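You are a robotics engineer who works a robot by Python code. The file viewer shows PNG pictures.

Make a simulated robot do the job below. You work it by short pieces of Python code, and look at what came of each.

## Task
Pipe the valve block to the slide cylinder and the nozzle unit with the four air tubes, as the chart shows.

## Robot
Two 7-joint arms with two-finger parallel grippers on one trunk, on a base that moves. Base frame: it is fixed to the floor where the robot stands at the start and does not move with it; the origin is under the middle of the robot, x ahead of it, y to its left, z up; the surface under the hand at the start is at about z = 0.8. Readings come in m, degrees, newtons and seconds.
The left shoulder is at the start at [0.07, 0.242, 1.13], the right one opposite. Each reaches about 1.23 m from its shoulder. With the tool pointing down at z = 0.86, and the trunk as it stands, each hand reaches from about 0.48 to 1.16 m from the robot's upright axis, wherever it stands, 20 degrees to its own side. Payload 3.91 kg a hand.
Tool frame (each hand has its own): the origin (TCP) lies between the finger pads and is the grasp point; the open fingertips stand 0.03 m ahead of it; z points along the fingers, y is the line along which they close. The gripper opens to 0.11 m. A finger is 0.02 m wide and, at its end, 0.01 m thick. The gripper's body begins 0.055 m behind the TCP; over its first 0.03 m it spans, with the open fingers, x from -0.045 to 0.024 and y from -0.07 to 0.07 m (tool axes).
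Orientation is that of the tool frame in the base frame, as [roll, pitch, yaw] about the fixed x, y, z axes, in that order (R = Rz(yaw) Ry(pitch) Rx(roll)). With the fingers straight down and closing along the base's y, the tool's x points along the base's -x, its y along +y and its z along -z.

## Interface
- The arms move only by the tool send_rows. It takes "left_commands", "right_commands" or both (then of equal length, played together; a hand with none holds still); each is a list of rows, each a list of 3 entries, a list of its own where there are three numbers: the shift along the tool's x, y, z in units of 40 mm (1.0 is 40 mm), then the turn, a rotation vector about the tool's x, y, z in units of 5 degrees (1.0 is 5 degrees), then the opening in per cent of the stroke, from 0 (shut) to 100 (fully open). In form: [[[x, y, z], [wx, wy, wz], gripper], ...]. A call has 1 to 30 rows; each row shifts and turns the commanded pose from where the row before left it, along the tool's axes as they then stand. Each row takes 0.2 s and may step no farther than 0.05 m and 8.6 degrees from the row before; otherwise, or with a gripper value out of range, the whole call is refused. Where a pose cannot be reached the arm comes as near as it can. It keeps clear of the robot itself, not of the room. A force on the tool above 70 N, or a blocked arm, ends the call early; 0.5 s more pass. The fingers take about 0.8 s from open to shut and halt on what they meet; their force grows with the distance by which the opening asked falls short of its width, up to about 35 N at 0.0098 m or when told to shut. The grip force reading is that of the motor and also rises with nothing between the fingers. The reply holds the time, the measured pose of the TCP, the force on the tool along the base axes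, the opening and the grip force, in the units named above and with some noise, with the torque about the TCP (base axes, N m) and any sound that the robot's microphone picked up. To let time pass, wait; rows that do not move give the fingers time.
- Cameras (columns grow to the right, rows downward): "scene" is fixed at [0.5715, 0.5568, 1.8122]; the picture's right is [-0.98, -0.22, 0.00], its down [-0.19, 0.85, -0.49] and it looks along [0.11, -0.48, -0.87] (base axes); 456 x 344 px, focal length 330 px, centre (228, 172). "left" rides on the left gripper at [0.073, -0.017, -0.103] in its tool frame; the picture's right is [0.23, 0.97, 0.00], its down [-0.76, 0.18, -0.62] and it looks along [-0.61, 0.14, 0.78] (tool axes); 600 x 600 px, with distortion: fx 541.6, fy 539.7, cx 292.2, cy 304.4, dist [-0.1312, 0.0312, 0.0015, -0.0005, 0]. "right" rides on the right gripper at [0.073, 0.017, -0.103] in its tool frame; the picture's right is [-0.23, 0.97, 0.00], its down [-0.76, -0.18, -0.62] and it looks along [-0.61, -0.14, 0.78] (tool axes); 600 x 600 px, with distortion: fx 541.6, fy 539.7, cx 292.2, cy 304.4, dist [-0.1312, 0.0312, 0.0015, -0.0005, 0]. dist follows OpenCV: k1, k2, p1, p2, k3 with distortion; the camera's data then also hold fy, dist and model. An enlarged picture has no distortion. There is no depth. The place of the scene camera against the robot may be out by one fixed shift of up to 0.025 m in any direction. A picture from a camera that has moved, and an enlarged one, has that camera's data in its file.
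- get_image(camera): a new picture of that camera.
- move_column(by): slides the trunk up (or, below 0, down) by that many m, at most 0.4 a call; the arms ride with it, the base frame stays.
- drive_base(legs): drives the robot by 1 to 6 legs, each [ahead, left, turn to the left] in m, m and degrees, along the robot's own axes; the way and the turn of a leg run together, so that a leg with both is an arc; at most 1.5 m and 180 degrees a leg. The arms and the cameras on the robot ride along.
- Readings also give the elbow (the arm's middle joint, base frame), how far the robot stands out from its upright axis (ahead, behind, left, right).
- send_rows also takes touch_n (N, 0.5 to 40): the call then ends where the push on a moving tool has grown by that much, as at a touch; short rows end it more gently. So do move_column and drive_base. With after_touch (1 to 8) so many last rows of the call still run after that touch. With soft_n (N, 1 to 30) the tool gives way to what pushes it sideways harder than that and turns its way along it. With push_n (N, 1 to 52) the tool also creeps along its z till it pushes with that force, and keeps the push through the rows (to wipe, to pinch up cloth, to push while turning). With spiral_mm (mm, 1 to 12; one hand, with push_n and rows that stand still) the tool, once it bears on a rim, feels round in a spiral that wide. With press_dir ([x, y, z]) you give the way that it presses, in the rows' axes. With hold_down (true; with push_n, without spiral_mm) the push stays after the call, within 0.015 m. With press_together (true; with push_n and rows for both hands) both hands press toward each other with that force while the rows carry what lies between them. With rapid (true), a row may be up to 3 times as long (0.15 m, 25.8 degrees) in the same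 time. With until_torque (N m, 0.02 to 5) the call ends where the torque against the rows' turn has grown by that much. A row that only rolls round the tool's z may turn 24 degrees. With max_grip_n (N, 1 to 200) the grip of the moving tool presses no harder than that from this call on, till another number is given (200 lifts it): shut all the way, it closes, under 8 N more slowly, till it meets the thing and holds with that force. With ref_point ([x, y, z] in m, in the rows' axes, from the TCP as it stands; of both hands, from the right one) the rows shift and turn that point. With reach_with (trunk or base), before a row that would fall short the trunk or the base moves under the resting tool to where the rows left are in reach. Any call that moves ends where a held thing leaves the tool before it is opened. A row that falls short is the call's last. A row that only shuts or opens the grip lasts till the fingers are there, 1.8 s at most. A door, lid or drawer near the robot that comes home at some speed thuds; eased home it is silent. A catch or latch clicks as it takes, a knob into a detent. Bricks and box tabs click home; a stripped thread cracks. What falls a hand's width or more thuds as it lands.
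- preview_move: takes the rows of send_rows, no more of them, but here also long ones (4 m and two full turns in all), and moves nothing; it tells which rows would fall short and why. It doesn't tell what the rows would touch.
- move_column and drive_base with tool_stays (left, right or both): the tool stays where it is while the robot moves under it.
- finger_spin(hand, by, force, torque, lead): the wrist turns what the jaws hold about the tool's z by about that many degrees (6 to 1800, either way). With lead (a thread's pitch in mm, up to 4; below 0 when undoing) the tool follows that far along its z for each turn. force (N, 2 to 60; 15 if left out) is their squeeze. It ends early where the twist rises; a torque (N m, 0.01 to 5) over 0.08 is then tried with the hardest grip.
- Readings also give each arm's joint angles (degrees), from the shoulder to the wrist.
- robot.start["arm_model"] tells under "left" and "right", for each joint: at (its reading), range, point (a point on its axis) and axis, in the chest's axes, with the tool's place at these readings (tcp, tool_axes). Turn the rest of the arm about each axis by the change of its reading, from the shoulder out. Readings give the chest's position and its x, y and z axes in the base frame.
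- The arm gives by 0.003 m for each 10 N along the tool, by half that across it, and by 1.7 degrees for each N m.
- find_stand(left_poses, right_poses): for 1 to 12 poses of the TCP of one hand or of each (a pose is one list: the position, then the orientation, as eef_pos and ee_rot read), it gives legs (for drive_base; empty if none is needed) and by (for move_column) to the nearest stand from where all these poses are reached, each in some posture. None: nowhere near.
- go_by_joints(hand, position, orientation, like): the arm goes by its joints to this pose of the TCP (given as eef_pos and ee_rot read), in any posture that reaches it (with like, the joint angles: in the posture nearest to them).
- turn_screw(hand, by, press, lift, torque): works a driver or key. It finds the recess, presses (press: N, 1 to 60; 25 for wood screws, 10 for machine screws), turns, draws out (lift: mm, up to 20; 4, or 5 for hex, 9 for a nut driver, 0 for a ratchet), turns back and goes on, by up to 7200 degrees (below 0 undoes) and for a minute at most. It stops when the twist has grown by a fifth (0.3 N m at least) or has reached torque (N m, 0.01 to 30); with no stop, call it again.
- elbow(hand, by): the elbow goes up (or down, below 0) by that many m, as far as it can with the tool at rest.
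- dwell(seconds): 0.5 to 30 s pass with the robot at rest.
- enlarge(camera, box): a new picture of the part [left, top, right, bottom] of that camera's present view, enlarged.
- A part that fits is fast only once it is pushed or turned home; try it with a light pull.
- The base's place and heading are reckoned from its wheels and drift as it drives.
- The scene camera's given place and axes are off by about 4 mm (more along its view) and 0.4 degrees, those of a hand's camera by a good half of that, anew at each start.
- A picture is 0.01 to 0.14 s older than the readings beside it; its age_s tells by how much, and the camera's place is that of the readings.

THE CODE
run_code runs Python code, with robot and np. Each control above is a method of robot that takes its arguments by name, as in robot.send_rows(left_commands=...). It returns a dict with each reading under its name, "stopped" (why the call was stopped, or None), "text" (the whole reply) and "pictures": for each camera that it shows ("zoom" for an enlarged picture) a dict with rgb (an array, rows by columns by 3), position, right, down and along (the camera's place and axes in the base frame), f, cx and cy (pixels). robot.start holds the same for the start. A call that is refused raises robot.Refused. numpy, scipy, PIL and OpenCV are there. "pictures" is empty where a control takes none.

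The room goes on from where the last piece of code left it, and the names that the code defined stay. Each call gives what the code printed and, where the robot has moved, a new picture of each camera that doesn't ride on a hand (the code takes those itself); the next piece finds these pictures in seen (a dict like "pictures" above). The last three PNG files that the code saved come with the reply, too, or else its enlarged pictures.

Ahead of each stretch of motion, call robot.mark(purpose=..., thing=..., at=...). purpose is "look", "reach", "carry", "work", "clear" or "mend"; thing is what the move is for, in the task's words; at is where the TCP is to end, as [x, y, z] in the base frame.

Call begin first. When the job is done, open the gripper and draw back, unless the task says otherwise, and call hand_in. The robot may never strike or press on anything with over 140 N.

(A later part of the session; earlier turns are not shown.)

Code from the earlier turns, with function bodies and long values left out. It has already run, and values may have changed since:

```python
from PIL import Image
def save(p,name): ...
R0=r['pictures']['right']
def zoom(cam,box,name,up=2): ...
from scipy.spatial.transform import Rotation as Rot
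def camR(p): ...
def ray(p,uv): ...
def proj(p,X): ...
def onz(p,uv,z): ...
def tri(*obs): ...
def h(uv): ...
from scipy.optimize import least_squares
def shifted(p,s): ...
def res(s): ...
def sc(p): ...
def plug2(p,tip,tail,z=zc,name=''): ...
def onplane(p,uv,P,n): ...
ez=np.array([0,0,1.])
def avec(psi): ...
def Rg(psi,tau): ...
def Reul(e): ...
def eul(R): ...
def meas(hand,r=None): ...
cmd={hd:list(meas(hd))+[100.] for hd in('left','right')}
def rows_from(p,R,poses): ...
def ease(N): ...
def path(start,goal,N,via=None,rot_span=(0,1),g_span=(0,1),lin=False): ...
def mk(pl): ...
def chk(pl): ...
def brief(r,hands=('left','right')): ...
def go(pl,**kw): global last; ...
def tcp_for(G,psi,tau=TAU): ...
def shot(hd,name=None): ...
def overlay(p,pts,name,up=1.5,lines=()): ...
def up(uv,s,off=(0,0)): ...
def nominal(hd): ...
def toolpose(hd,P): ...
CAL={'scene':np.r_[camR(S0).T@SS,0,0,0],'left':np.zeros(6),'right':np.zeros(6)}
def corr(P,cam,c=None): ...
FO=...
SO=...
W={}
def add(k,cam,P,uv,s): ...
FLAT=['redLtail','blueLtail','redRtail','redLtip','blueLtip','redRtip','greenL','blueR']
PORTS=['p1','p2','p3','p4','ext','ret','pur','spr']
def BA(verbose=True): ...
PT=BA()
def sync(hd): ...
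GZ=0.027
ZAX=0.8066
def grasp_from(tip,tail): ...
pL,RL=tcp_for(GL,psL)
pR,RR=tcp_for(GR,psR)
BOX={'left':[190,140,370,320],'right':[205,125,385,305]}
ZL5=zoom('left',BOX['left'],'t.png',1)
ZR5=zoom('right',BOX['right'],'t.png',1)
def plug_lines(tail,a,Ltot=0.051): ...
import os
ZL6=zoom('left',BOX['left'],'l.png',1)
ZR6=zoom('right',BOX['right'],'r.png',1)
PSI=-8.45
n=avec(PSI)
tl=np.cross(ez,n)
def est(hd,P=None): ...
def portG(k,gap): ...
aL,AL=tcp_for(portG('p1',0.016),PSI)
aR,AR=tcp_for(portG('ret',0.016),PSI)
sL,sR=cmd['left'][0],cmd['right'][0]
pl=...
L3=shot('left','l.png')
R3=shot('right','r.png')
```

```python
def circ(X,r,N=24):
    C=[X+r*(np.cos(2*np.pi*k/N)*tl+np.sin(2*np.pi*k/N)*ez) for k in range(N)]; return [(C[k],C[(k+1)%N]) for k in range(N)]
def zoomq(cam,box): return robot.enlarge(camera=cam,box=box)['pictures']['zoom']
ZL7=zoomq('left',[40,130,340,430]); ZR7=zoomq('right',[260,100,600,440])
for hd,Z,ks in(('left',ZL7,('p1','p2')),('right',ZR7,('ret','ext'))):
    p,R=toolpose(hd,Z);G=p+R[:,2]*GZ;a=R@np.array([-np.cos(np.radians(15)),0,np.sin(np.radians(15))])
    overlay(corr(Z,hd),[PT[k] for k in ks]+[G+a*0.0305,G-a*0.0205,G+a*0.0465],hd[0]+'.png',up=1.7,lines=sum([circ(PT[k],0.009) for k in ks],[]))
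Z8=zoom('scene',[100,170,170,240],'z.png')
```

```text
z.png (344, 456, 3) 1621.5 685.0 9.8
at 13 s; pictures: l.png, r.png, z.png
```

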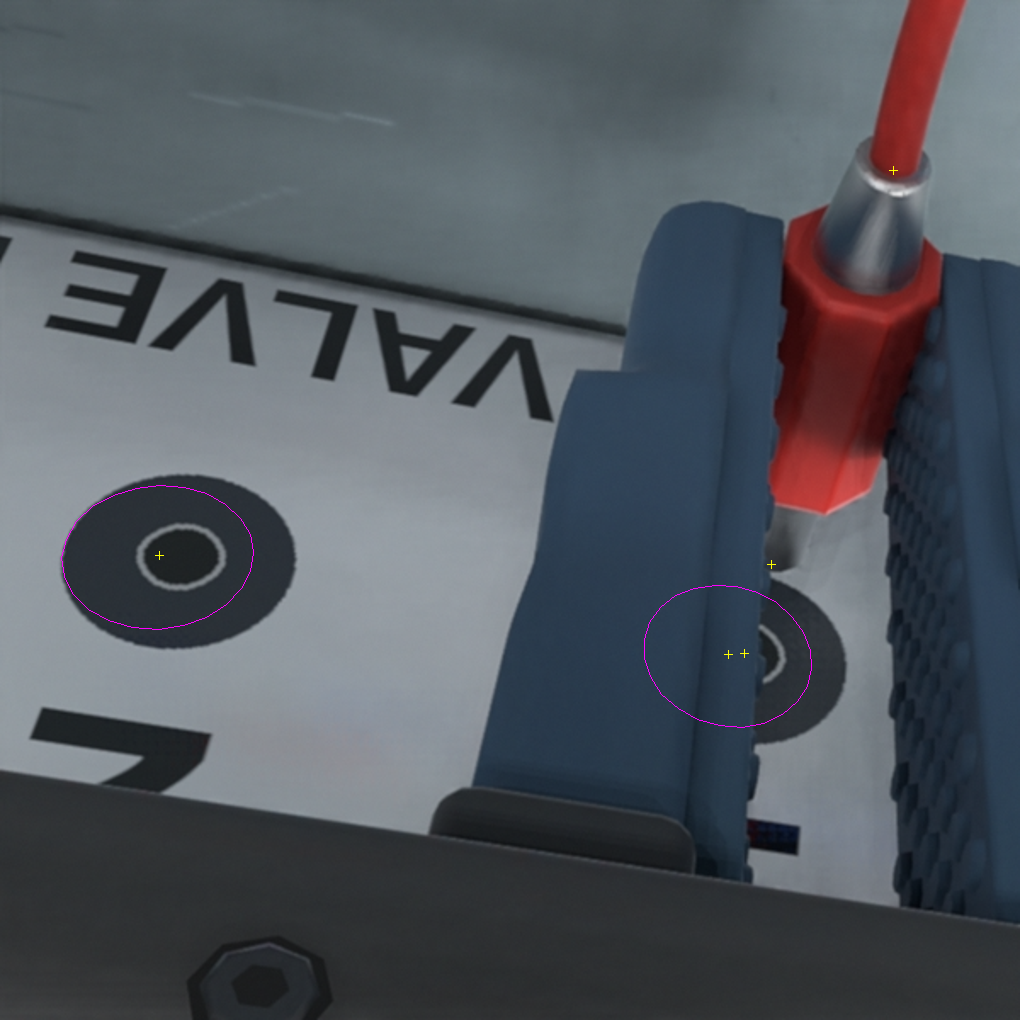

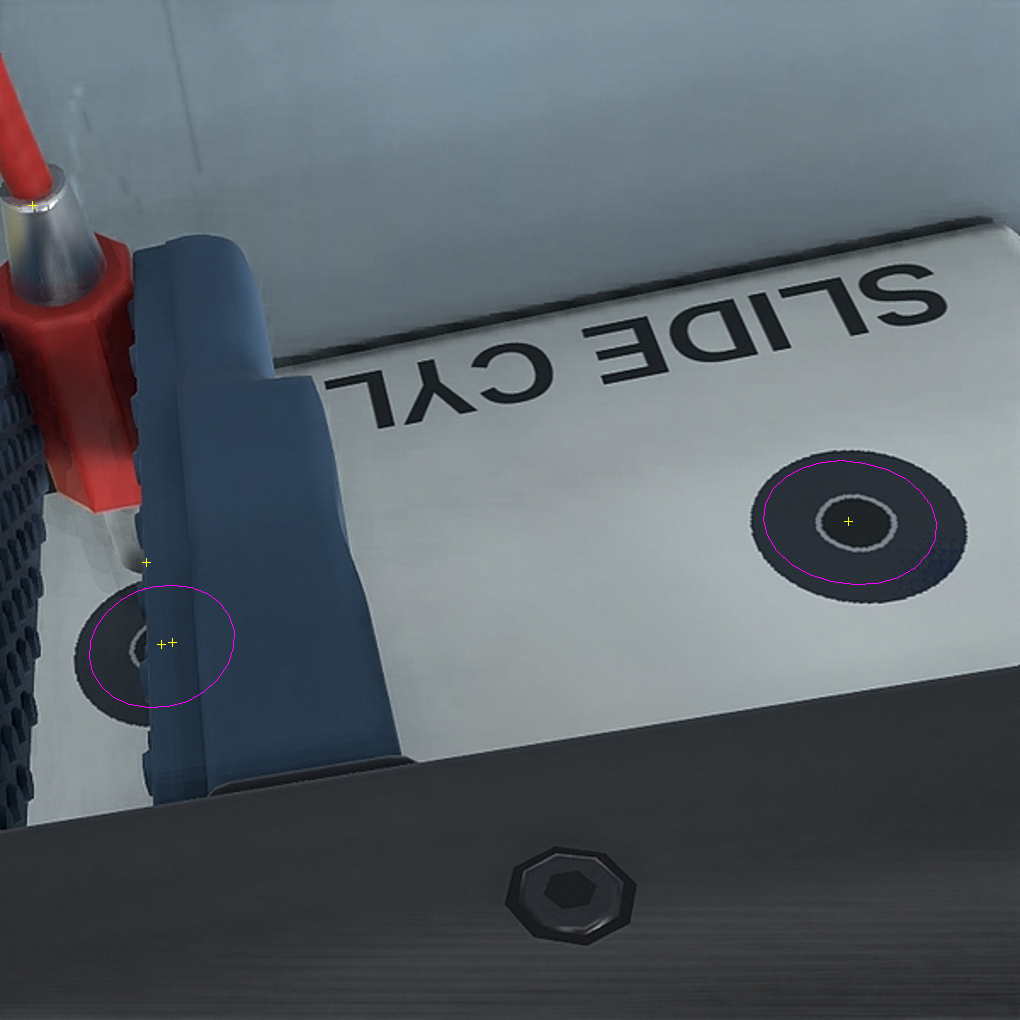

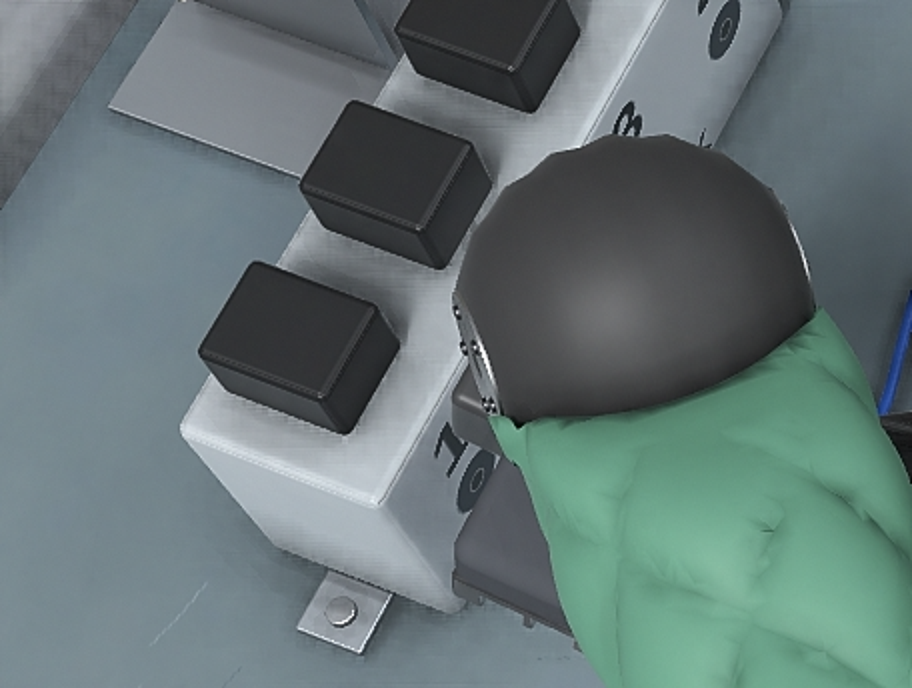

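```python
# bundle fit with a small pose error for each stop of a hand
def stopkey(c,P): return (c,)+tuple(np.round(P['position'],4))
def BA(verbose=True,show=None):
    keys=list(W); X0=[tri(*[(corr(P,c),uv) for c,P,uv,s in W[k]])[0] for k in keys]
    stops=sorted({stopkey(c,P) for k in keys for c,P,uv,s in W[k] if c!='scene'}); ns=len(stops)
    x0=np.r_[CAL['scene'],CAL['left'],CAL['right'],0.01,0.0008,0.03,0.024,0.025,-0.064,0.8065,0.845,np.zeros(6*ns),np.ravel(X0)]
    def f(x):
        C={'scene':x[:6],'left':x[6:12],'right':x[12:18]};fx,ins,fz,sx,sy,sz,zf,zp=x[18:26];D=x[26:26+6*ns].reshape(-1,6);X=x[26+6*ns:].reshape(-1,3);o=[]
        cache={}
        def cp(P,c,world):
            key=(id(P),world)
            if key not in cache: cache[key]=corr(P,c,C[c]+(D[stops.index(stopkey(c,P))] if world and c!='scene' else 0))
            return cache[key]
        for hd,P,w,a,b,uv,s in FO:
            p,R=toolpose(hd,P);o+=list((proj(cp(P,hd,False),p+R@np.array([a*fx,b*(w/2+ins),fz]))-uv)/s)
        for hd,P,b,uv in SO:
            p,R=toolpose(hd,P);o+=list((proj(cp(P,hd,False),p+R@np.array([sx,b*sy,sz]))-uv)/1.5)
        for k,Xk in zip(keys,X):
            for c,P,uv,s in W[k]: o+=list((proj(cp(P,c,True),Xk)-uv)/s)
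            if k in FLAT: o.append((Xk[2]-zf)/0.0004)
            if k in PORTS: o.append((Xk[2]-zp)/0.0003)
        o+=list(C['scene'][:3]/0.015)+list(C['scene'][3:]/np.radians(0.4))
        for hd in('left','right'): o+=list(C[hd][:3]/0.002)+list(C[hd][3:]/np.radians(0.25))
        o+=list(D[:,:3].ravel()/0.0006)+list(D[:,3:].ravel()/np.radians(0.08))
        o+=[(fx-0.01)/0.001,(ins-0.0008)/0.001,(fz-0.03)/0.0005,(sx-0.024)/0.003,(zf-0.8065)/0.002]
        return np.array(o)
    s=least_squares(f,x0,x_scale=0.001,max_nfev=8);x=s.x;sd=np.sqrt(np.diag(np.linalg.inv(s.jac.T@s.jac)))
    CAL.update({'scene':x[:6],'left':x[6:12],'right':x[12:18]})
    global DST; DST=dict(zip(stops,x[26:26+6*ns].reshape(-1,6)))
    print('rms',np.sqrt(np.mean(s.fun**2)),'max',np.abs(s.fun).max())
    if verbose:
        for c in CAL: print(c,CAL[c][:3]*1000,np.degrees(CAL[c][3:]))
        print('finger,screw,zflat,zport',x[18:26],sd[18:26])
    o=26+6*ns;PT={k:X for k,X in zip(keys,x[o:].reshape(-1,3))}
    for i,k in enumerate(keys):
        if show is None or k in show: print(k,PT[k],sd[o+3*i:o+3+3*i]*1000)
    return PT
add('p2','left',ZL7,up((181,556),1.7),1);add('p1','left',ZL7,up((747,654),1.7),2)
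add('ext','right',ZR7,up((856,523),1.7),1);add('ret','right',ZR7,up((165,645),1.7),2)
add('p1','scene',Z8,h((477,482)),1);add('p4','scene',Z8,h((724,28)),1)
PT=BA(show=PORTS)
def rel(hd,Z,k):
    # port in the hand's frame, as (ahead of grip point along n, left, up)
    q=corr(Z,hd,CAL[hd]+DST[stopkey(hd,Z)]); c=camR(q).T@(PT[k]-q['position'])
    q0=corr(Z,hd); X=q0['position']+camR(q0)@c
    p,R=toolpose(hd,Z); G=p+R[:,2]*GZ; d=X-G
    return np.array([d@n,d@tl,d[2]])
print(rel('left',ZL7,'p1'),rel('right',ZR7,'ret'))
```

```text
rms 0.4236227653952512 max 2.219931187342278
scene [ 1.7129 -8.0465 14.5251] [ 0.135  -0.2068 -0.0653]
left [ 1.4319 -1.4463 -1.6101] [-0.008   0.1706  0.1372]
right [0.9243 1.6897 1.1152] [-0.014  -0.0766 -0.0484]
finger,screw,zflat,zport [ 0.0098  0.0007  0.03    0.0235  0.0252 -0.0638  0.8056  0.8437] [0.0001 0.0001 0.0005 0.0006 0.0003 0.0007 0.0009 0.0009]
p1 [0.9327 0.2373 0.8438] [0.8695 0.5713 0.8891]
p2 [0.9245 0.1797 0.8437] [0.8899 0.6088 0.8958]
p3 [0.9166 0.1218 0.8437] [0.9942 0.7471 0.9149]
p4 [0.9079 0.0644 0.8438] [0.8728 0.7002 0.9169]
ext [ 0.8905 -0.057   0.8438] [0.9808 0.6032 0.8816]
ret [ 0.8785 -0.1367  0.8437] [0.9716 0.6602 0.8984]
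pur [ 0.8596 -0.2652  0.8437] [1.0651 0.8785 0.9136]
spr [ 0.8475 -0.3447  0.8437] [1.0979 1.0239 0.9165]
[ 0.0462  0.0004 -0.    ] [ 0.048  -0.001  -0.0005]
at 13 s; pictures: none, as the robot has not moved
```

```python
def line(hd,deltas,g=None):
    p,R,g0=cmd[hd];out=[]
    for d in deltas:
        p=p+np.array(d,float);out.append((p,R,g0 if g is None else g))
    return out
robot.mark(purpose='work',thing='red air tube into valve port 1',at=[float(v) for v in cmd['left'][0]+n*0.031])
c=tl*0.0004+ez*0.0005
p_before=cmd['left'][0].copy()
pl={'left':line('left',[n*0.005+c/2]*2+[n*0.003]*7)}
r=go(pl,touch_n=6)
print(r['text'])
P=shot('left','l.png'); e=est('left',P)[0]; print('advance',(e-p_before)@n,(e-p_before)@tl,(e-p_before)[2])
```

```text
t 14.6 stopped: stopped in row 6 (left hand): the force on the tool changed by as much as was asked; the commanded pose now lies on the row's line, as far along as the tool got
  left [0.8955, 0.2436, 0.871] [179.9, 14.9, 171.7] F [-0.8, 0.4, -1.0] T [0.04, 0.05, 0.0] w 0.0117 gf 34.7 q [83.4, 44.9, -87.9, 93.3, -105.2, 76.2, -138.3]
  > left joints allow a turn about the tool's z of: [30.0, -320.0]
  > stopped in row 6 (left hand): the force on the tool changed by as much as was asked; the commanded pose now lies on the row's line, as far along as the tool got
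clock: 14.6
left_eef_pos: [0.8955, 0.2436, 0.871]
left_ee_rot: [179.9, 14.9, 171.7]
left_force: [-0.8, 0.4, -1.0]
left_wrist_torque: [0.04, 0.05, 0.0]
left_gripper_width: 0.0117
left_finger_force: 34.7
left_joint angles: [83.4, 44.9, -87.9, 93.3, -105.2, 76.2, -138.3]
left_elbow: [0.4772, 0.5968, 1.0879]
right_eef_pos: [0.8238, -0.1273, 0.8693]
right_ee_rot: [179.9, 15.4, 171.5]
right_force: [0.0, -0.4, 1.2]
right_wrist_torque: [-0.01, -0.02, -0.03]
right_gripper_width: 0.0119
right_finger_force: 35.0
right_joint angles: [89.2, 38.7, -96.6, 102.9, -107.7, 78.5, -104.7]
right_elbow: [0.5145, -0.5539, 1.121]
left joints allow a turn about the tool's z of: [30.0, -320.0]
trunk travel left (down, up): [-0.578, 0.362]
robot x, y, heading: [-0.0018, 0.0032, -0.2]
stands out: [0.925, 0.27, 0.684, 0.635]
chest position: [0.0113, 0.0, 1.1317]
chest axes: [[0.9999, -0.0001, -0.0108], [0.0001, 1.0, -0.0007], [0.0108, 0.0007, 0.9999]]
stopped in row 6 (left hand): the force on the tool changed by as much as was asked; the commanded pose now lies on the row's line, as far along as the tool got
advance 0.014680750752088637 0.0020681293933108966 -0.0004625955139651028
at 15 s; pictures: scene, l.png
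```

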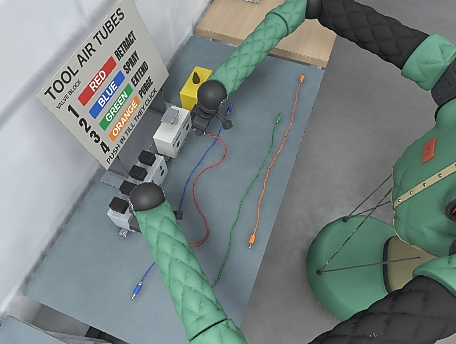

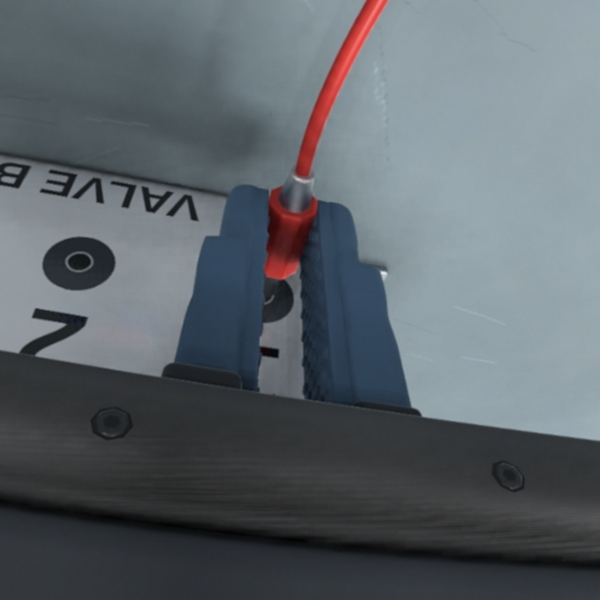

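```python
ZL8=zoomq('left',[225,230,335,340])
def inhand(hd,Z):
    p,R=toolpose(hd,Z);G=p+R[:,2]*GZ;a=R@np.array([-np.cos(np.radians(15)),0,np.sin(np.radians(15))]);return G,a
G,a=inhand('left',ZL8)
overlay(corr(ZL8,'left'),[G+a*0.0305,PT['p1']],'l.png',up=1.5,lines=circ(G+a*0.0305,0.003))
print(G+a*0.0305,PT['p1'])
ZL9=zoomq('left',[20,130,360,400]);save(ZL9,'l2.png')
```

```text
[0.9314 0.2391 0.8436] [0.9327 0.2373 0.8438]
at 16 s; pictures: l.png, l2.png
```

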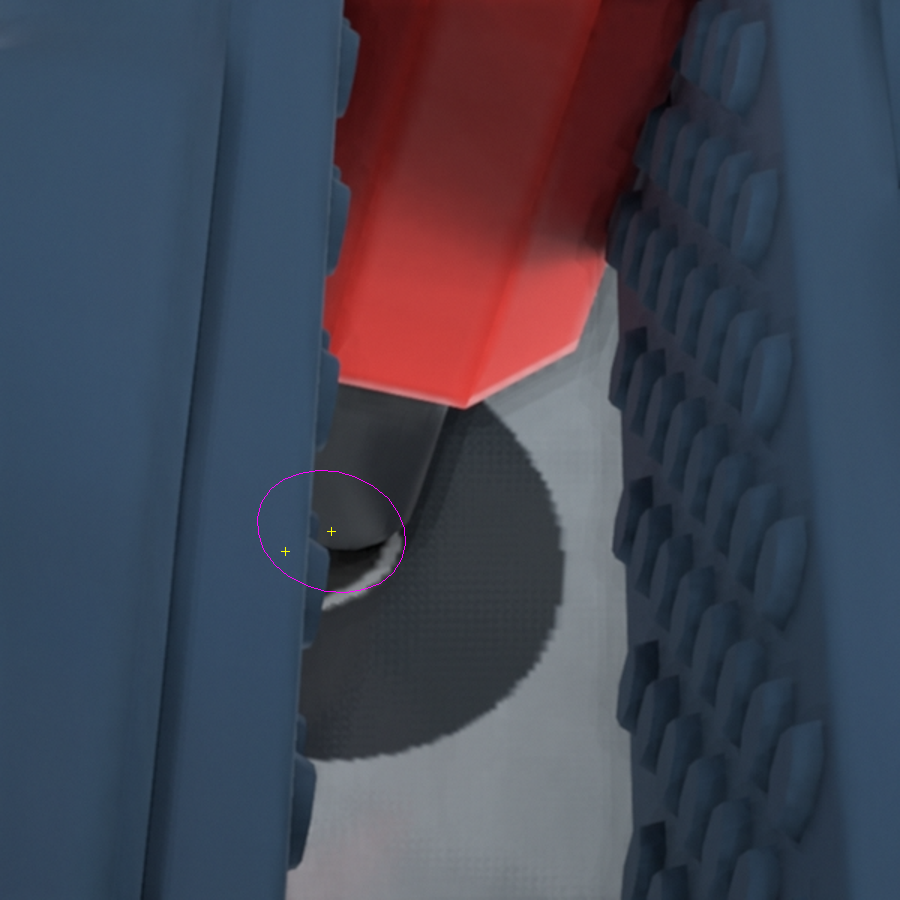

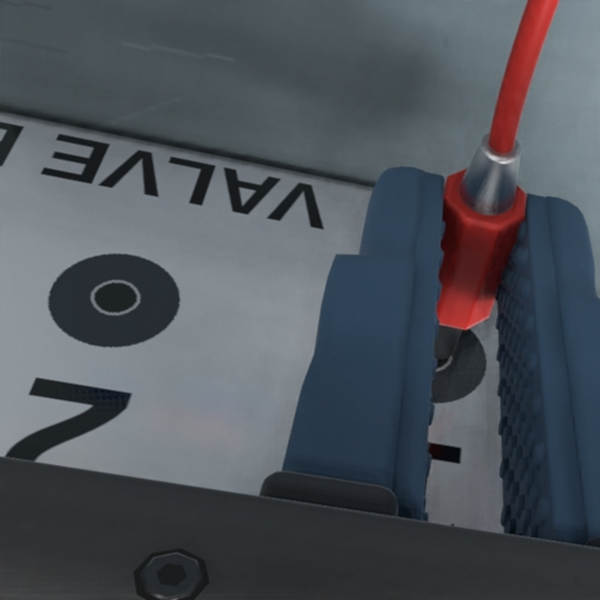

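```python
def face_off(hd,Z,uv_tip,uv_port,k):
    q=corr(Z,hd); A=onplane(q,uv_tip,PT[k],n);B=onplane(q,uv_port,PT[k],n); d=B-A; return d@tl,d[2]
print(face_off('left',ZL8,up((335,500),1.5),up((302,538),1.5),'p1'))
cmd['left'][0],cmd['left'][1]=est('left')
robot.mark(purpose='work',thing='red air tube into valve port 1',at=[float(v) for v in cmd['left'][0]+n*0.016])
r=go({'left':line('left',[-tl*0.0012+ez*0.0017])})
P=shot('left'); print(est('left',P)[0])
ZL8=zoomq('left',[225,230,335,340]);save(ZL8,'l.png')
def press(hd,N=22,sp=3,rows=3):
    pd=[float(v) for v in cmd[hd][1].T@n]
    kw=dict(push_n=N,press_dir=pd)
    if sp: kw['spiral_mm']=sp
    p0=est(hd)[0]
    r=go({hd:line(hd,[[0,0,0]]*rows)},**kw)
    cmd[hd][0],cmd[hd][1]=est(hd);d=cmd[hd][0]-p0
    print('moved n,l,z mm',round(d@n*1000,1),round(d@tl*1000,1),round(d[2]*1000,1))
    return r
r=press('left')
ZL9=zoomq('left',[170,140,400,370]);save(ZL9,'l2.png')
```

```text
(np.float64(-0.0011618560987989163), np.float64(0.00220279126283629))
t 16.1 stopped: None
  left [0.8941, 0.2416, 0.8729] [179.9, 15.0, 171.7] F [-0.8, 0.7, 0.0] T [-0.01, 0.03, 0.0] w 0.0117 gf 35.6 q [83.5, 44.8, -87.9, 93.4, -105.3, 76.3, -138.1]
  > left joints allow a turn about the tool's z of: [30.0, -320.0]
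[0.8942 0.2413 0.8724]
t 21.1 stopped: stopped in row 3 (left hand): it sank and bears again, or is held from two sides; the commanded pose is now the measured one
  left [0.9083, 0.2401, 0.8751] [179.8, 9.2, 171.6] F [-4.9, 0.6, 0.4] T [0.03, -0.11, 0.04] w 0.012 gf 34.6 q [84.2, 42.0, -87.8, 88.1, -100.6, 80.7, -141.8]
  > left joints allow a turn about the tool's z of: [30.0, -320.0]
  > the left tool went since the first touch: [0.0094, -0.0013, 0.0024]
  > stopped in row 3 (left hand): it sank and bears again, or is held from two sides; the commanded pose is now the measured one
moved n,l,z mm 14.8 0.7 2.6
at 21 s; pictures: scene, l.png, l2.png
```

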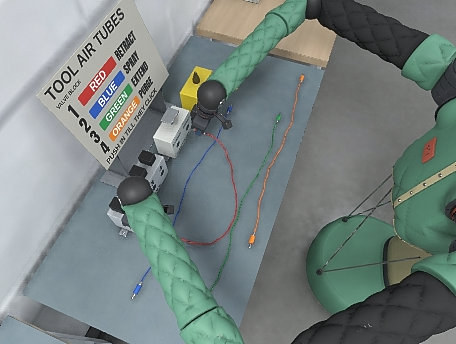

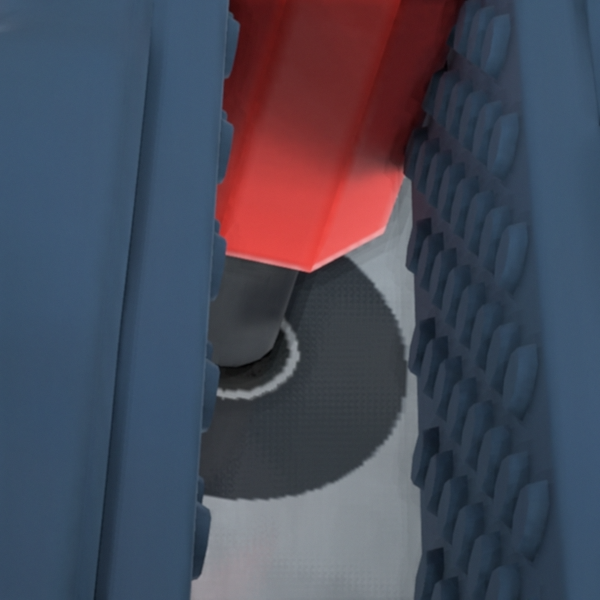

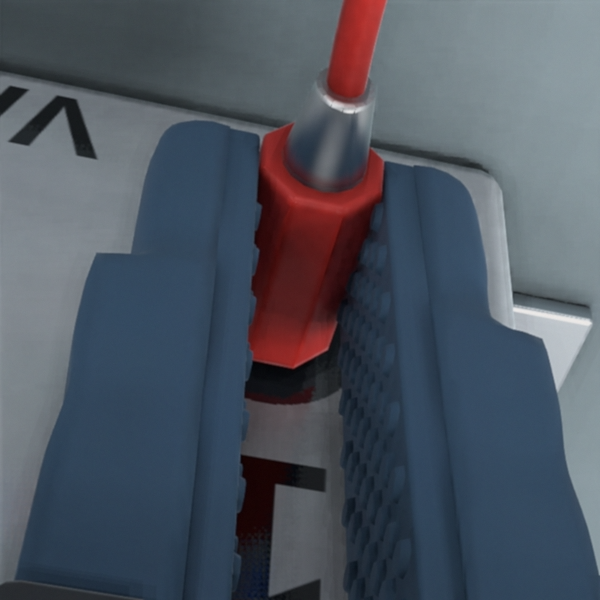

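```python
print(r['text'])
ZL10=zoomq('left',BOX['left'])
Image.fromarray(np.hstack([ZL6['rgb'],ZL10['rgb']]).astype(np.uint8)).save('l.png')
G,a=inhand('left',ZL10); print(G,a,'G to face',(PT['p1']-G)@n,(PT['p1']-G)@tl,(PT['p1']-G)[2])
Z8=zoom('scene',[105,185,155,235],'z.png')
```

```text
clock: 21.1
left_eef_pos: [0.9083, 0.2401, 0.8751]
left_ee_rot: [179.8, 9.2, 171.6]
left_force: [-4.9, 0.6, 0.4]
left_mean force: [-7.84, 1.53, 0.88]
left_wrist_torque: [0.03, -0.11, 0.04]
left_gripper_width: 0.012
left_finger_force: 34.6
left_joint angles: [84.2, 42.0, -87.8, 88.1, -100.6, 80.7, -141.8]
left_elbow: [0.498, 0.5787, 1.0908]
right_eef_pos: [0.8243, -0.1277, 0.8689]
right_ee_rot: [179.9, 15.4, 171.5]
right_force: [-1.2, -0.3, -0.7]
right_mean force: [0.13, 0.04, -0.13]
right_wrist_torque: [0.03, -0.03, -0.02]
right_gripper_width: 0.0115
right_finger_force: 34.9
right_joint angles: [89.2, 38.7, -96.6, 102.9, -107.7, 78.5, -104.7]
right_elbow: [0.5145, -0.5539, 1.121]
left joints allow a turn about the tool's z of: [30.0, -320.0]
the left tool went since the first touch: [0.0094, -0.0013, 0.0024]
trunk travel left (down, up): [-0.578, 0.362]
robot x, y, heading: [-0.0016, 0.0032, -0.2]
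stands out: [0.946, 0.27, 0.663, 0.635]
chest position: [0.0114, -0.0001, 1.1317]
chest axes: [[0.9999, -0.0005, -0.0107], [0.0005, 1.0, -0.0007], [0.0107, 0.0007, 0.9999]]
stopped in row 3 (left hand): it sank and bears again, or is held from two sides; the commanded pose is now the measured one
[0.9138 0.239  0.8482] [ 0.9841 -0.1449 -0.1025] G to face 0.018990089988018162 0.0011482544473177304 -0.004452092520517814
z.png (344, 456, 3) 2270.0 902.2 -89.4
at 21 s; pictures: l.png, z.png
```

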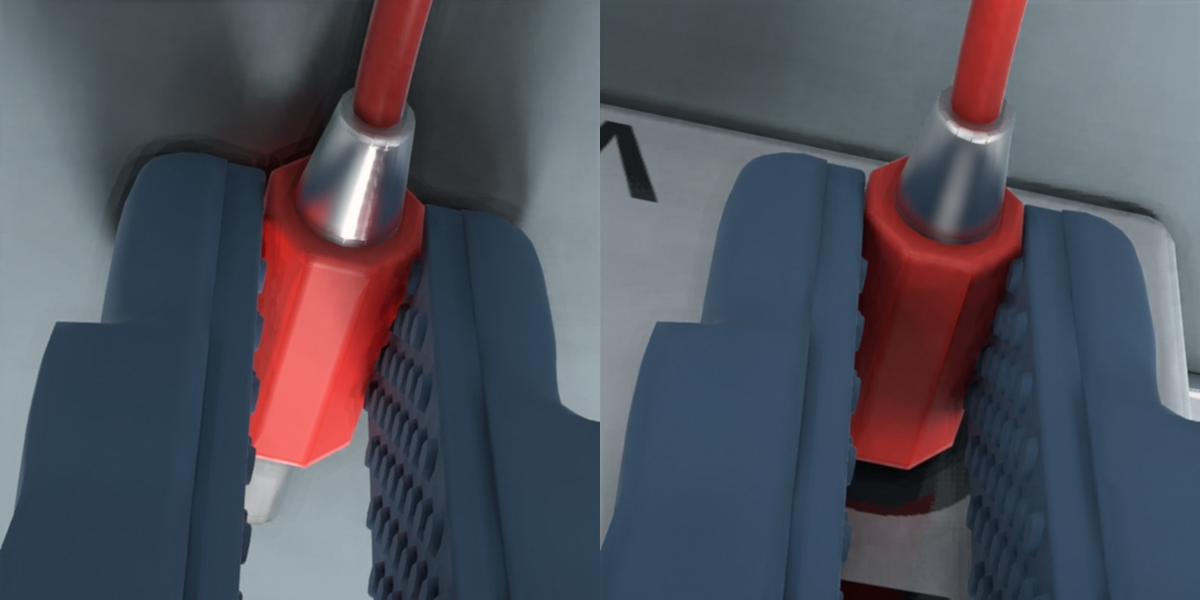

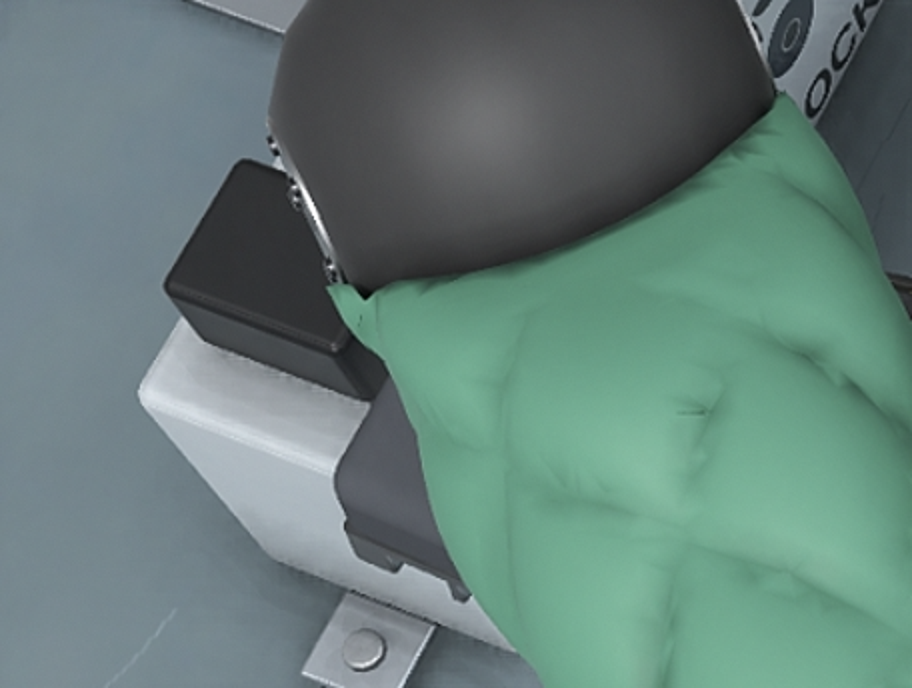

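```python
p,R=cmd['left'][:2]; G=p+R[:,2]*GZ
G2=G.copy(); G2[2]=0.8463
t,T=tcp_for(G2,PSI)
robot.mark(purpose='work',thing='red air tube into valve port 1',at=[float(v) for v in t+n*0.004])
ps=path(cmd['left'],(t,T,0),3,lin=True)
ps+=[(t+n*0.001*(i+1),T,0) for i in range(10)]
r=go({'left':ps},touch_n=20)
ZL10=zoomq('left',[170,140,400,370]);save(ZL10,'l.png')
def status(hd,k):
    p,R=est(hd);G=p+R[:,2]*GZ;d=PT[k]-G; print(hd,'G to port: n %.1f left %.1f up %.1f mm'%(d@n*1000,d@tl*1000,d[2]*1000),eul(R)); return d
status('left','p1')
```

```text
t 24.4 stopped: stopped in row 13 (left hand): the force on the tool changed by as much as was asked; the commanded pose now lies on the row's line, as far along as the tool got
  left [0.9106, 0.238, 0.8722] [179.6, 14.3, 171.5] F [-3.7, 1.9, -0.1] T [0.05, 0.1, 0.04] w 0.012 gf 35.1 q [83.5, 43.2, -87.7, 90.5, -104.7, 76.7, -139.8]
  > left joints allow a turn about the tool's z of: [30.0, -320.0]
  > heard: snap
  > stopped in row 13 (left hand): the force on the tool changed by as much as was asked; the commanded pose now lies on the row's line, as far along as the tool got
left G to port: n 16.0 left 2.2 up -1.7 mm [179.6249  14.2968 171.5033]
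at 24 s; pictures: scene, l.png
```

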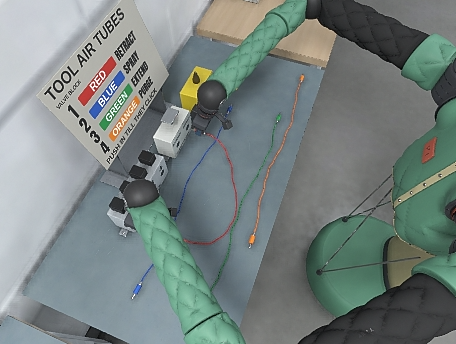

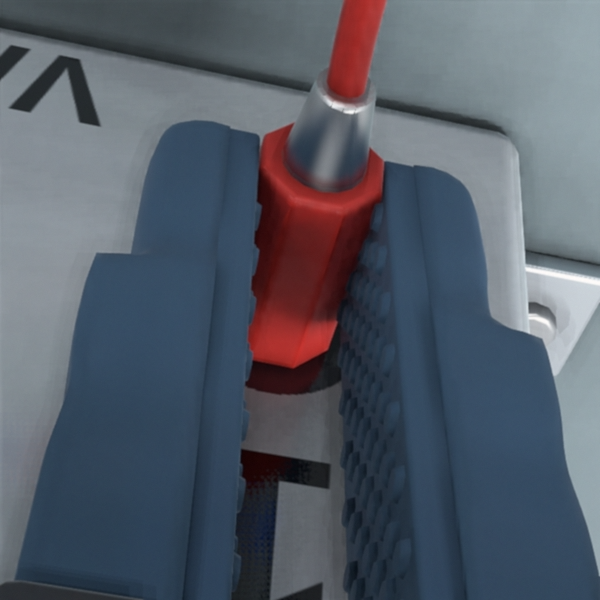

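```python
robot.mark(purpose='work',thing='light pull on the red air tube at valve port 1',at=[float(v) for v in cmd['left'][0]-n*0.002])
r=go({'left':line('left',[-n*0.0007]*3+[[0,0,0]]*3)})
print(r.get('left_mean force'))
status('left','p1')
ZL11=zoomq('left',[170,140,400,370])
ZR8=zoomq('right',[250,230,360,340])
Image.fromarray(np.hstack([ZL11['rgb'],ZR8['rgb']]).astype(np.uint8)).save('l.png')
```

```text
t 25.6 stopped: None
  left [0.9102, 0.2381, 0.8718] [179.8, 15.1, 171.7] F [1.5, 2.3, -2.2] T [0.05, -0.04, 0.08] w 0.012 gf 35.5 q [83.4, 43.5, -87.6, 91.0, -105.2, 76.1, -139.4]
  > left joints allow a turn about the tool's z of: [30.0, -320.0]
[1.99, 1.85, -1.29]
left G to port: n 15.6 left 1.6 up -1.0 mm [179.8701  15.0566 171.706 ]
at 26 s; pictures: scene, l.png
```

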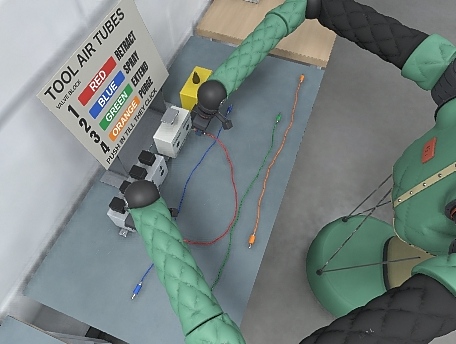

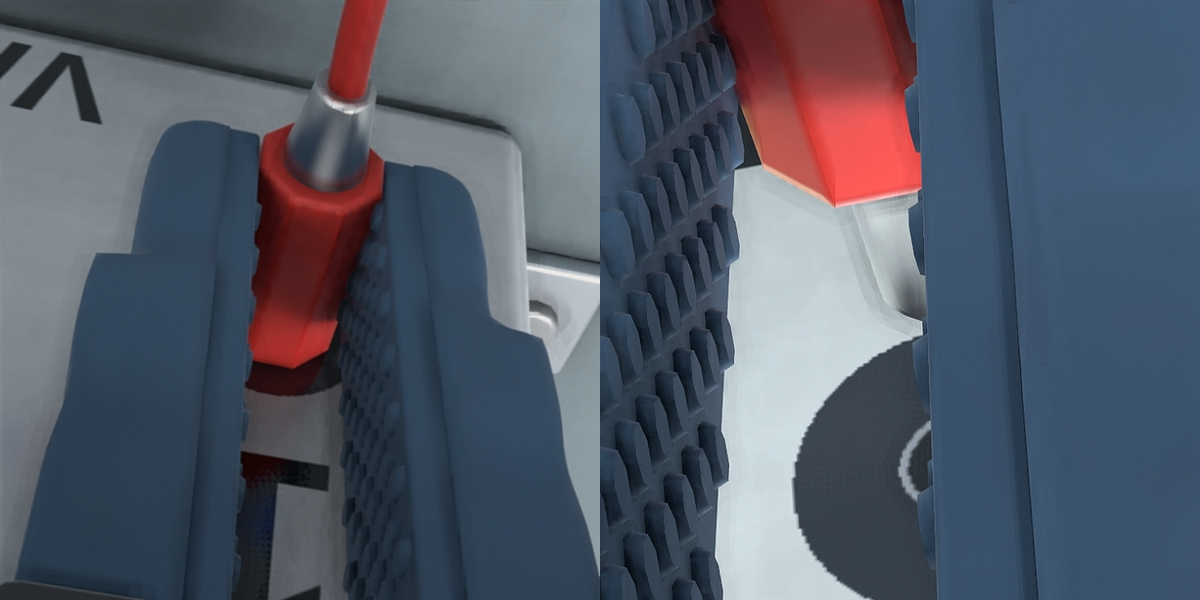

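```python
cmd['right'][0],cmd['right'][1]=est('right')
robot.mark(purpose='work',thing='light pull at valve port 1, red air tube into RETRACT',at=[float(v) for v in cmd['right'][0]+n*0.015])
p,R=cmd['right'][:2];G=p+R[:,2]*GZ
t,T=tcp_for(G+n*0.015-tl*0.001+ez*0.0011,PSI)
pl={'left':line('left',[-n*0.0006]*3+[[0,0,0]]*3),'right':path(cmd['right'],(t,T,0),4)+[(t,T,0)]*2}
r=go(pl)
print(r.get('left_mean force'))
status('left','p1');status('right','ret')
TB={'left':[225,230,335,340],'right':[250,230,360,340]}
ZR9=zoomq('right',TB['right']);G,a=inhand('right',ZR9)
overlay(corr(ZR9,'right'),[G+a*0.0305,PT['ret']],'r.png',up=1.5,lines=circ(G+a*0.0305,0.003))
```

```text
t 26.9 stopped: None
  left [0.9099, 0.2396, 0.872] [179.8, 15.5, 171.7] F [11.5, 1.1, -2.5] T [0.01, -0.22, 0.08] w 0.012 gf 35.0 q [83.3, 43.7, -87.5, 91.4, -105.6, 75.8, -139.1]
  right [0.8394, -0.1307, 0.8724] [179.9, 15.3, 171.5] F [-0.6, 0.6, -0.5] T [0.03, -0.04, 0.0] w 0.0115 gf 34.3 q [89.2, 38.3, -96.4, 101.0, -107.2, 78.4, -106.2]
  > left joints allow a turn about the tool's z of: [30.0, -320.0]
  > right joints allow a turn about the tool's z of: [300.0, -60.0]
[10.02, 0.72, -1.31]
left G to port: n 16.0 left 1.4 up -1.2 mm [179.7938  15.4305 171.6874]
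right G to port: n 32.3 left 0.3 up -2.3 mm [179.883   15.2283 171.4935]
at 27 s; pictures: scene, r.png
```

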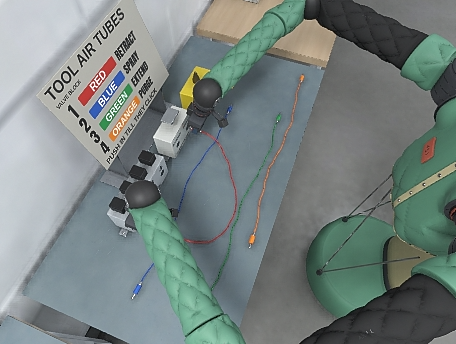

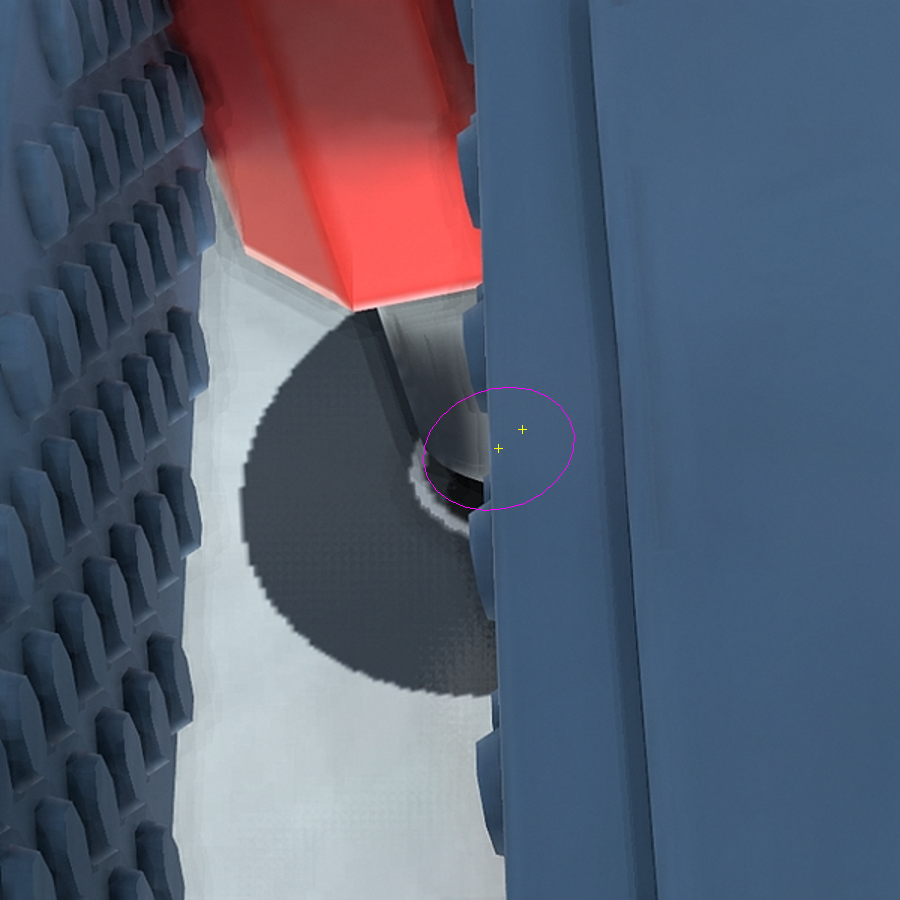

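```python
robot.mark(purpose='work',thing='red air tube into RETRACT',at=[float(v) for v in cmd['right'][0]+n*0.017])
pl={'left':line('left',[n*0.0008]*3+[[0,0,0]]*6),'right':line('right',[n*0.0015+tl*0.0003]+[n*0.002]*8)}
r=go(pl,touch_n=12)
status('right','ret')
ZR9=zoomq('right',[180,130,410,360]);save(ZR9,'r.png')
```

```text
t 29.4 stopped: stopped in row 9 (right hand): the force on the tool changed by as much as was asked; the commanded pose now lies on the row's line, as far along as the tool got
  left [0.9101, 0.2397, 0.8724] [179.9, 14.9, 171.6] F [-2.1, 1.0, 0.4] T [0.05, 0.01, -0.01] w 0.012 gf 35.4 q [83.3, 43.5, -87.5, 90.8, -105.0, 76.1, -139.7]
  right [0.8532, -0.132, 0.8718] [-179.9, 15.2, 171.5] F [-1.2, -3.1, 1.1] T [-0.03, 0.01, -0.1] w 0.0115 gf 35.1 q [89.1, 37.5, -96.2, 98.8, -106.9, 78.3, -107.5]
  > left joints allow a turn about the tool's z of: [30.0, -320.0]
  > right joints allow a turn about the tool's z of: [310.0, -60.0]
  > stopped in row 9 (right hand): the force on the tool changed by as much as was asked; the commanded pose now lies on the row's line, as far along as the tool got
right G to port: n 18.7 left -0.3 up -2.1 mm [-179.9059   15.1687  171.4195]
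at 29 s; pictures: scene, r.png
```

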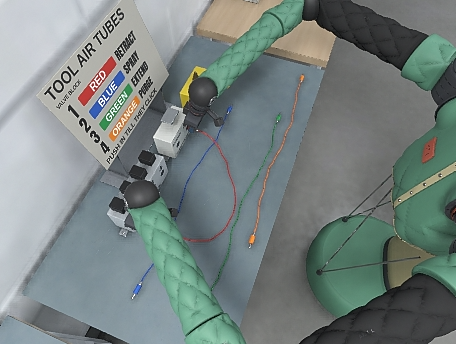

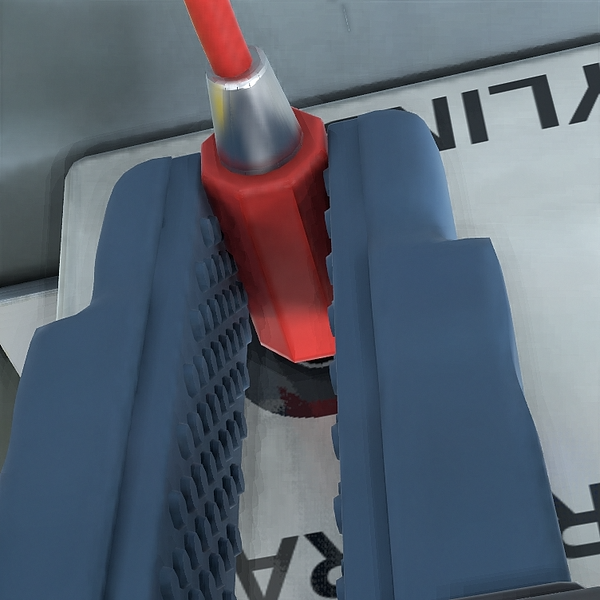

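```python
r=go({'right':line('right',[n*0.002-tl*0.0004]+[n*0.0015]*2+[n*0.001]*7)},touch_n=22)
status('right','ret')
ZR9=zoomq('right',[180,130,410,360]);save(ZR9,'r.png')
```

```text
t 31.9 stopped: stopped in row 10 (right hand): the force on the tool changed by as much as was asked; the commanded pose now lies on the row's line, as far along as the tool got
  right [0.8576, -0.132, 0.8726] [-179.6, 14.5, 171.7] F [-3.0, -3.3, 1.5] T [-0.07, 0.1, -0.07] w 0.0115 gf 34.6 q [89.0, 37.2, -96.0, 97.7, -106.0, 78.6, -108.6]
  > right joints allow a turn about the tool's z of: [310.0, -60.0]
  > heard: snap
  > stopped in row 10 (right hand): the force on the tool changed by as much as was asked; the commanded pose now lies on the row's line, as far along as the tool got
right G to port: n 14.8 left -0.9 up -2.6 mm [-179.6531   14.3921  171.6063]
at 32 s; pictures: scene, r.png
```

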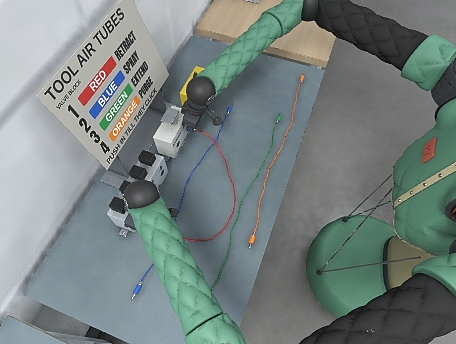

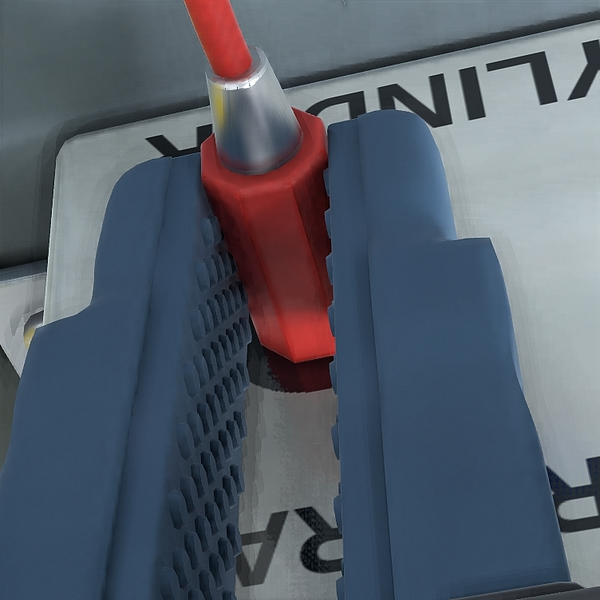

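```python
robot.mark(purpose='work',thing='light pull on the red air tube at RETRACT',at=[float(v) for v in cmd['right'][0]-n*0.003])
r=go({'right':line('right',[-n*0.0011]*3+[[0,0,0]]*2)})
print(r.get('right_mean force'))
status('right','ret')
Z3b=zoom('scene',[100,240,230,330],'z3.png')
Z2b=zoom('scene',[200,60,320,150],'z2.png')
q=corr(Z3b,'scene');print([proj(q,PT[k])*2 for k in('blueLtip','blueLtail')])
```

```text
t 32.9 stopped: None
  right [0.8559, -0.1323, 0.8717] [-179.9, 15.4, 171.5] F [6.5, -2.5, -1.1] T [-0.04, -0.11, -0.01] w 0.0115 gf 35.2 q [89.1, 37.5, -96.1, 98.4, -107.0, 78.2, -107.9]
  > right joints allow a turn about the tool's z of: [310.0, -60.0]
[7.99, -1.48, -1.09]
right G to port: n 14.6 left -0.6 up -2.3 mm [-179.945    15.3372  171.4959]
z3.png (344, 456, 3) 1157.4 449.0 -224.4
z2.png (344, 456, 3) 1253.8 106.4 426.6
[array([224.8353, 438.6044]), array([291.041 , 319.8205])]
at 33 s; pictures: scene, z3.png, z2.png
```

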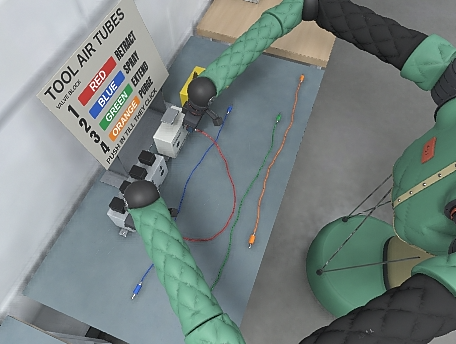

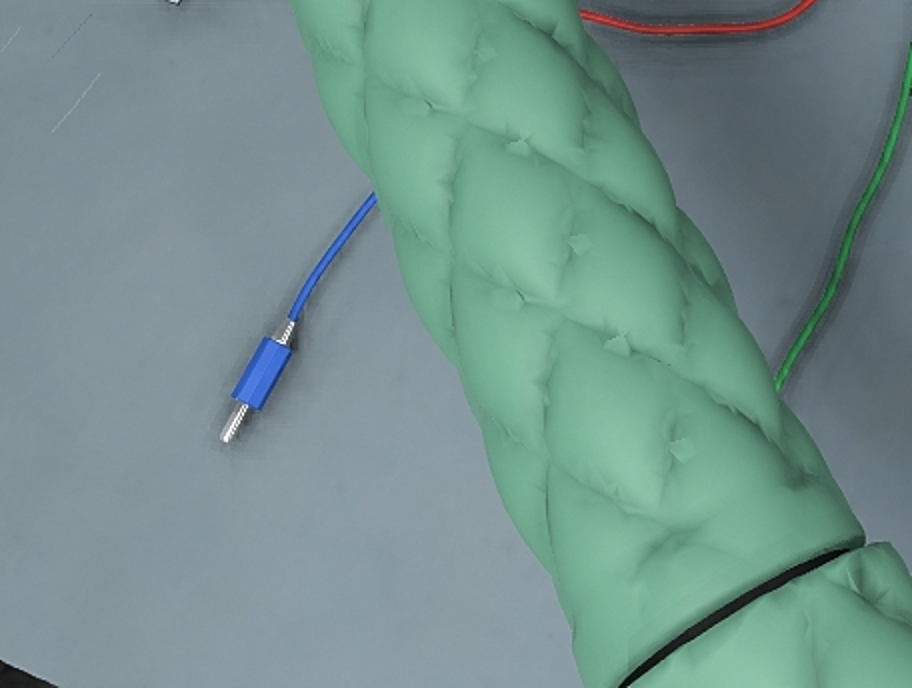

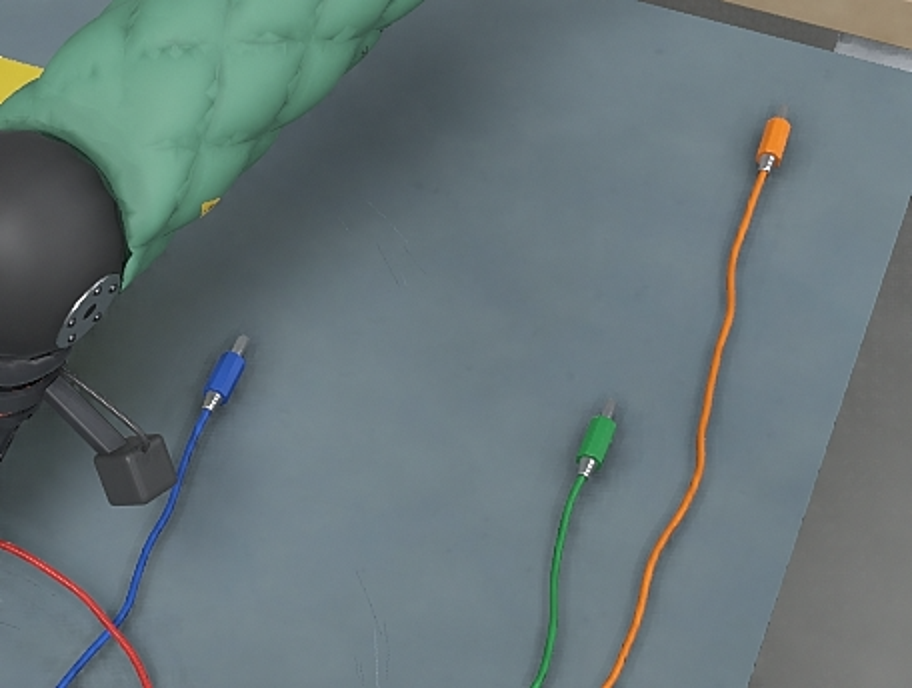

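```python
qs=corr(Z2b,'scene')
bt,bl=plug2(qs,h((242,337)),h((208,408)),z=0.8057,name='blueR')
plug2(corr(R0,'right'),(181,206),(241,204),z=0.8057,name='blueR hand')
plug2(qs,h((611,402)),h((585,474)),z=0.8057,name='greenR')
plug2(qs,h((784,106)),h((764,170)),z=0.8057,name='orangeR')
GR,psR=grasp_from(bt,bl);pR,RR=tcp_for(GR,psR);hR=pR-RR[:,2]*0.05
pL,RL=tcp_for([0.81,0.15,ZAX],80);hL=pL-RL[:,2]*0.11
def release(hd,relax=0.0,g=28):
    p,R,_=cmd[hd];p=p+n*relax
    return [(p,R,0),(p,R,g)]
pl={}
for hd,rx,goal in(('left',0,(hL,RL,30)),('right',0.0018,(hR,RR,30))):
    ps=release(hd,rx);s=ps[-1];upv=-s[1][:,2]
    ps+=path(s,goal,18,via=[s[0]+upv*0.09,s[0]+upv*0.09,goal[0]-goal[1][:,2]*0.05],rot_span=(0.2,0.97))
    pl[hd]=ps
chk(pl)
for hd in pl: print(np.array([p[0] for p in pl[hd]])[::2])
print(robot.preview_move(**mk(pl))['text'])
```

```text
blueR tip [ 0.7516 -0.3102  0.8057] tail [ 0.7584 -0.2606  0.8057] L 0.0501 yaw -97.9
blueR hand tip [ 0.7495 -0.3137  0.8057] tail [ 0.7604 -0.26    0.8057] L 0.0548 yaw -101.5
greenR tip [ 0.5592 -0.3089  0.8057] tail [ 0.5653 -0.2604  0.8057] L 0.0489 yaw -97.2
orangeR tip [ 0.4961 -0.5359  0.8057] tail [ 0.5014 -0.4859  0.8057] L 0.0504 yaw -96.0
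left_commands 20 max step 0.0163 max turn 7.95
right_commands 20 max step 0.0163 max turn 8.05
[[0.9101 0.2397 0.8724]
 [0.9082 0.24   0.8797]
 [0.9027 0.2403 0.8998]
 [0.8941 0.2377 0.9247]
 [0.8799 0.224  0.9473]
 [0.8622 0.1999 0.9595]
 [0.8445 0.1733 0.9646]
 [0.8279 0.1478 0.9648]
 [0.8134 0.1262 0.9598]
 [0.8044 0.1145 0.9464]]
[[ 0.8561 -0.1318  0.8726]
 [ 0.8542 -0.1315  0.8799]
 [ 0.8489 -0.1309  0.8999]
 [ 0.8402 -0.1332  0.9248]
 [ 0.8237 -0.1501  0.9417]
 [ 0.8056 -0.1766  0.9398]
 [ 0.7895 -0.203   0.9306]
 [ 0.7756 -0.2269  0.9181]
 [ 0.765  -0.2463  0.9035]
 [ 0.7592 -0.2585  0.888 ]]
every row is in reach
at 33 s; pictures: scene
```

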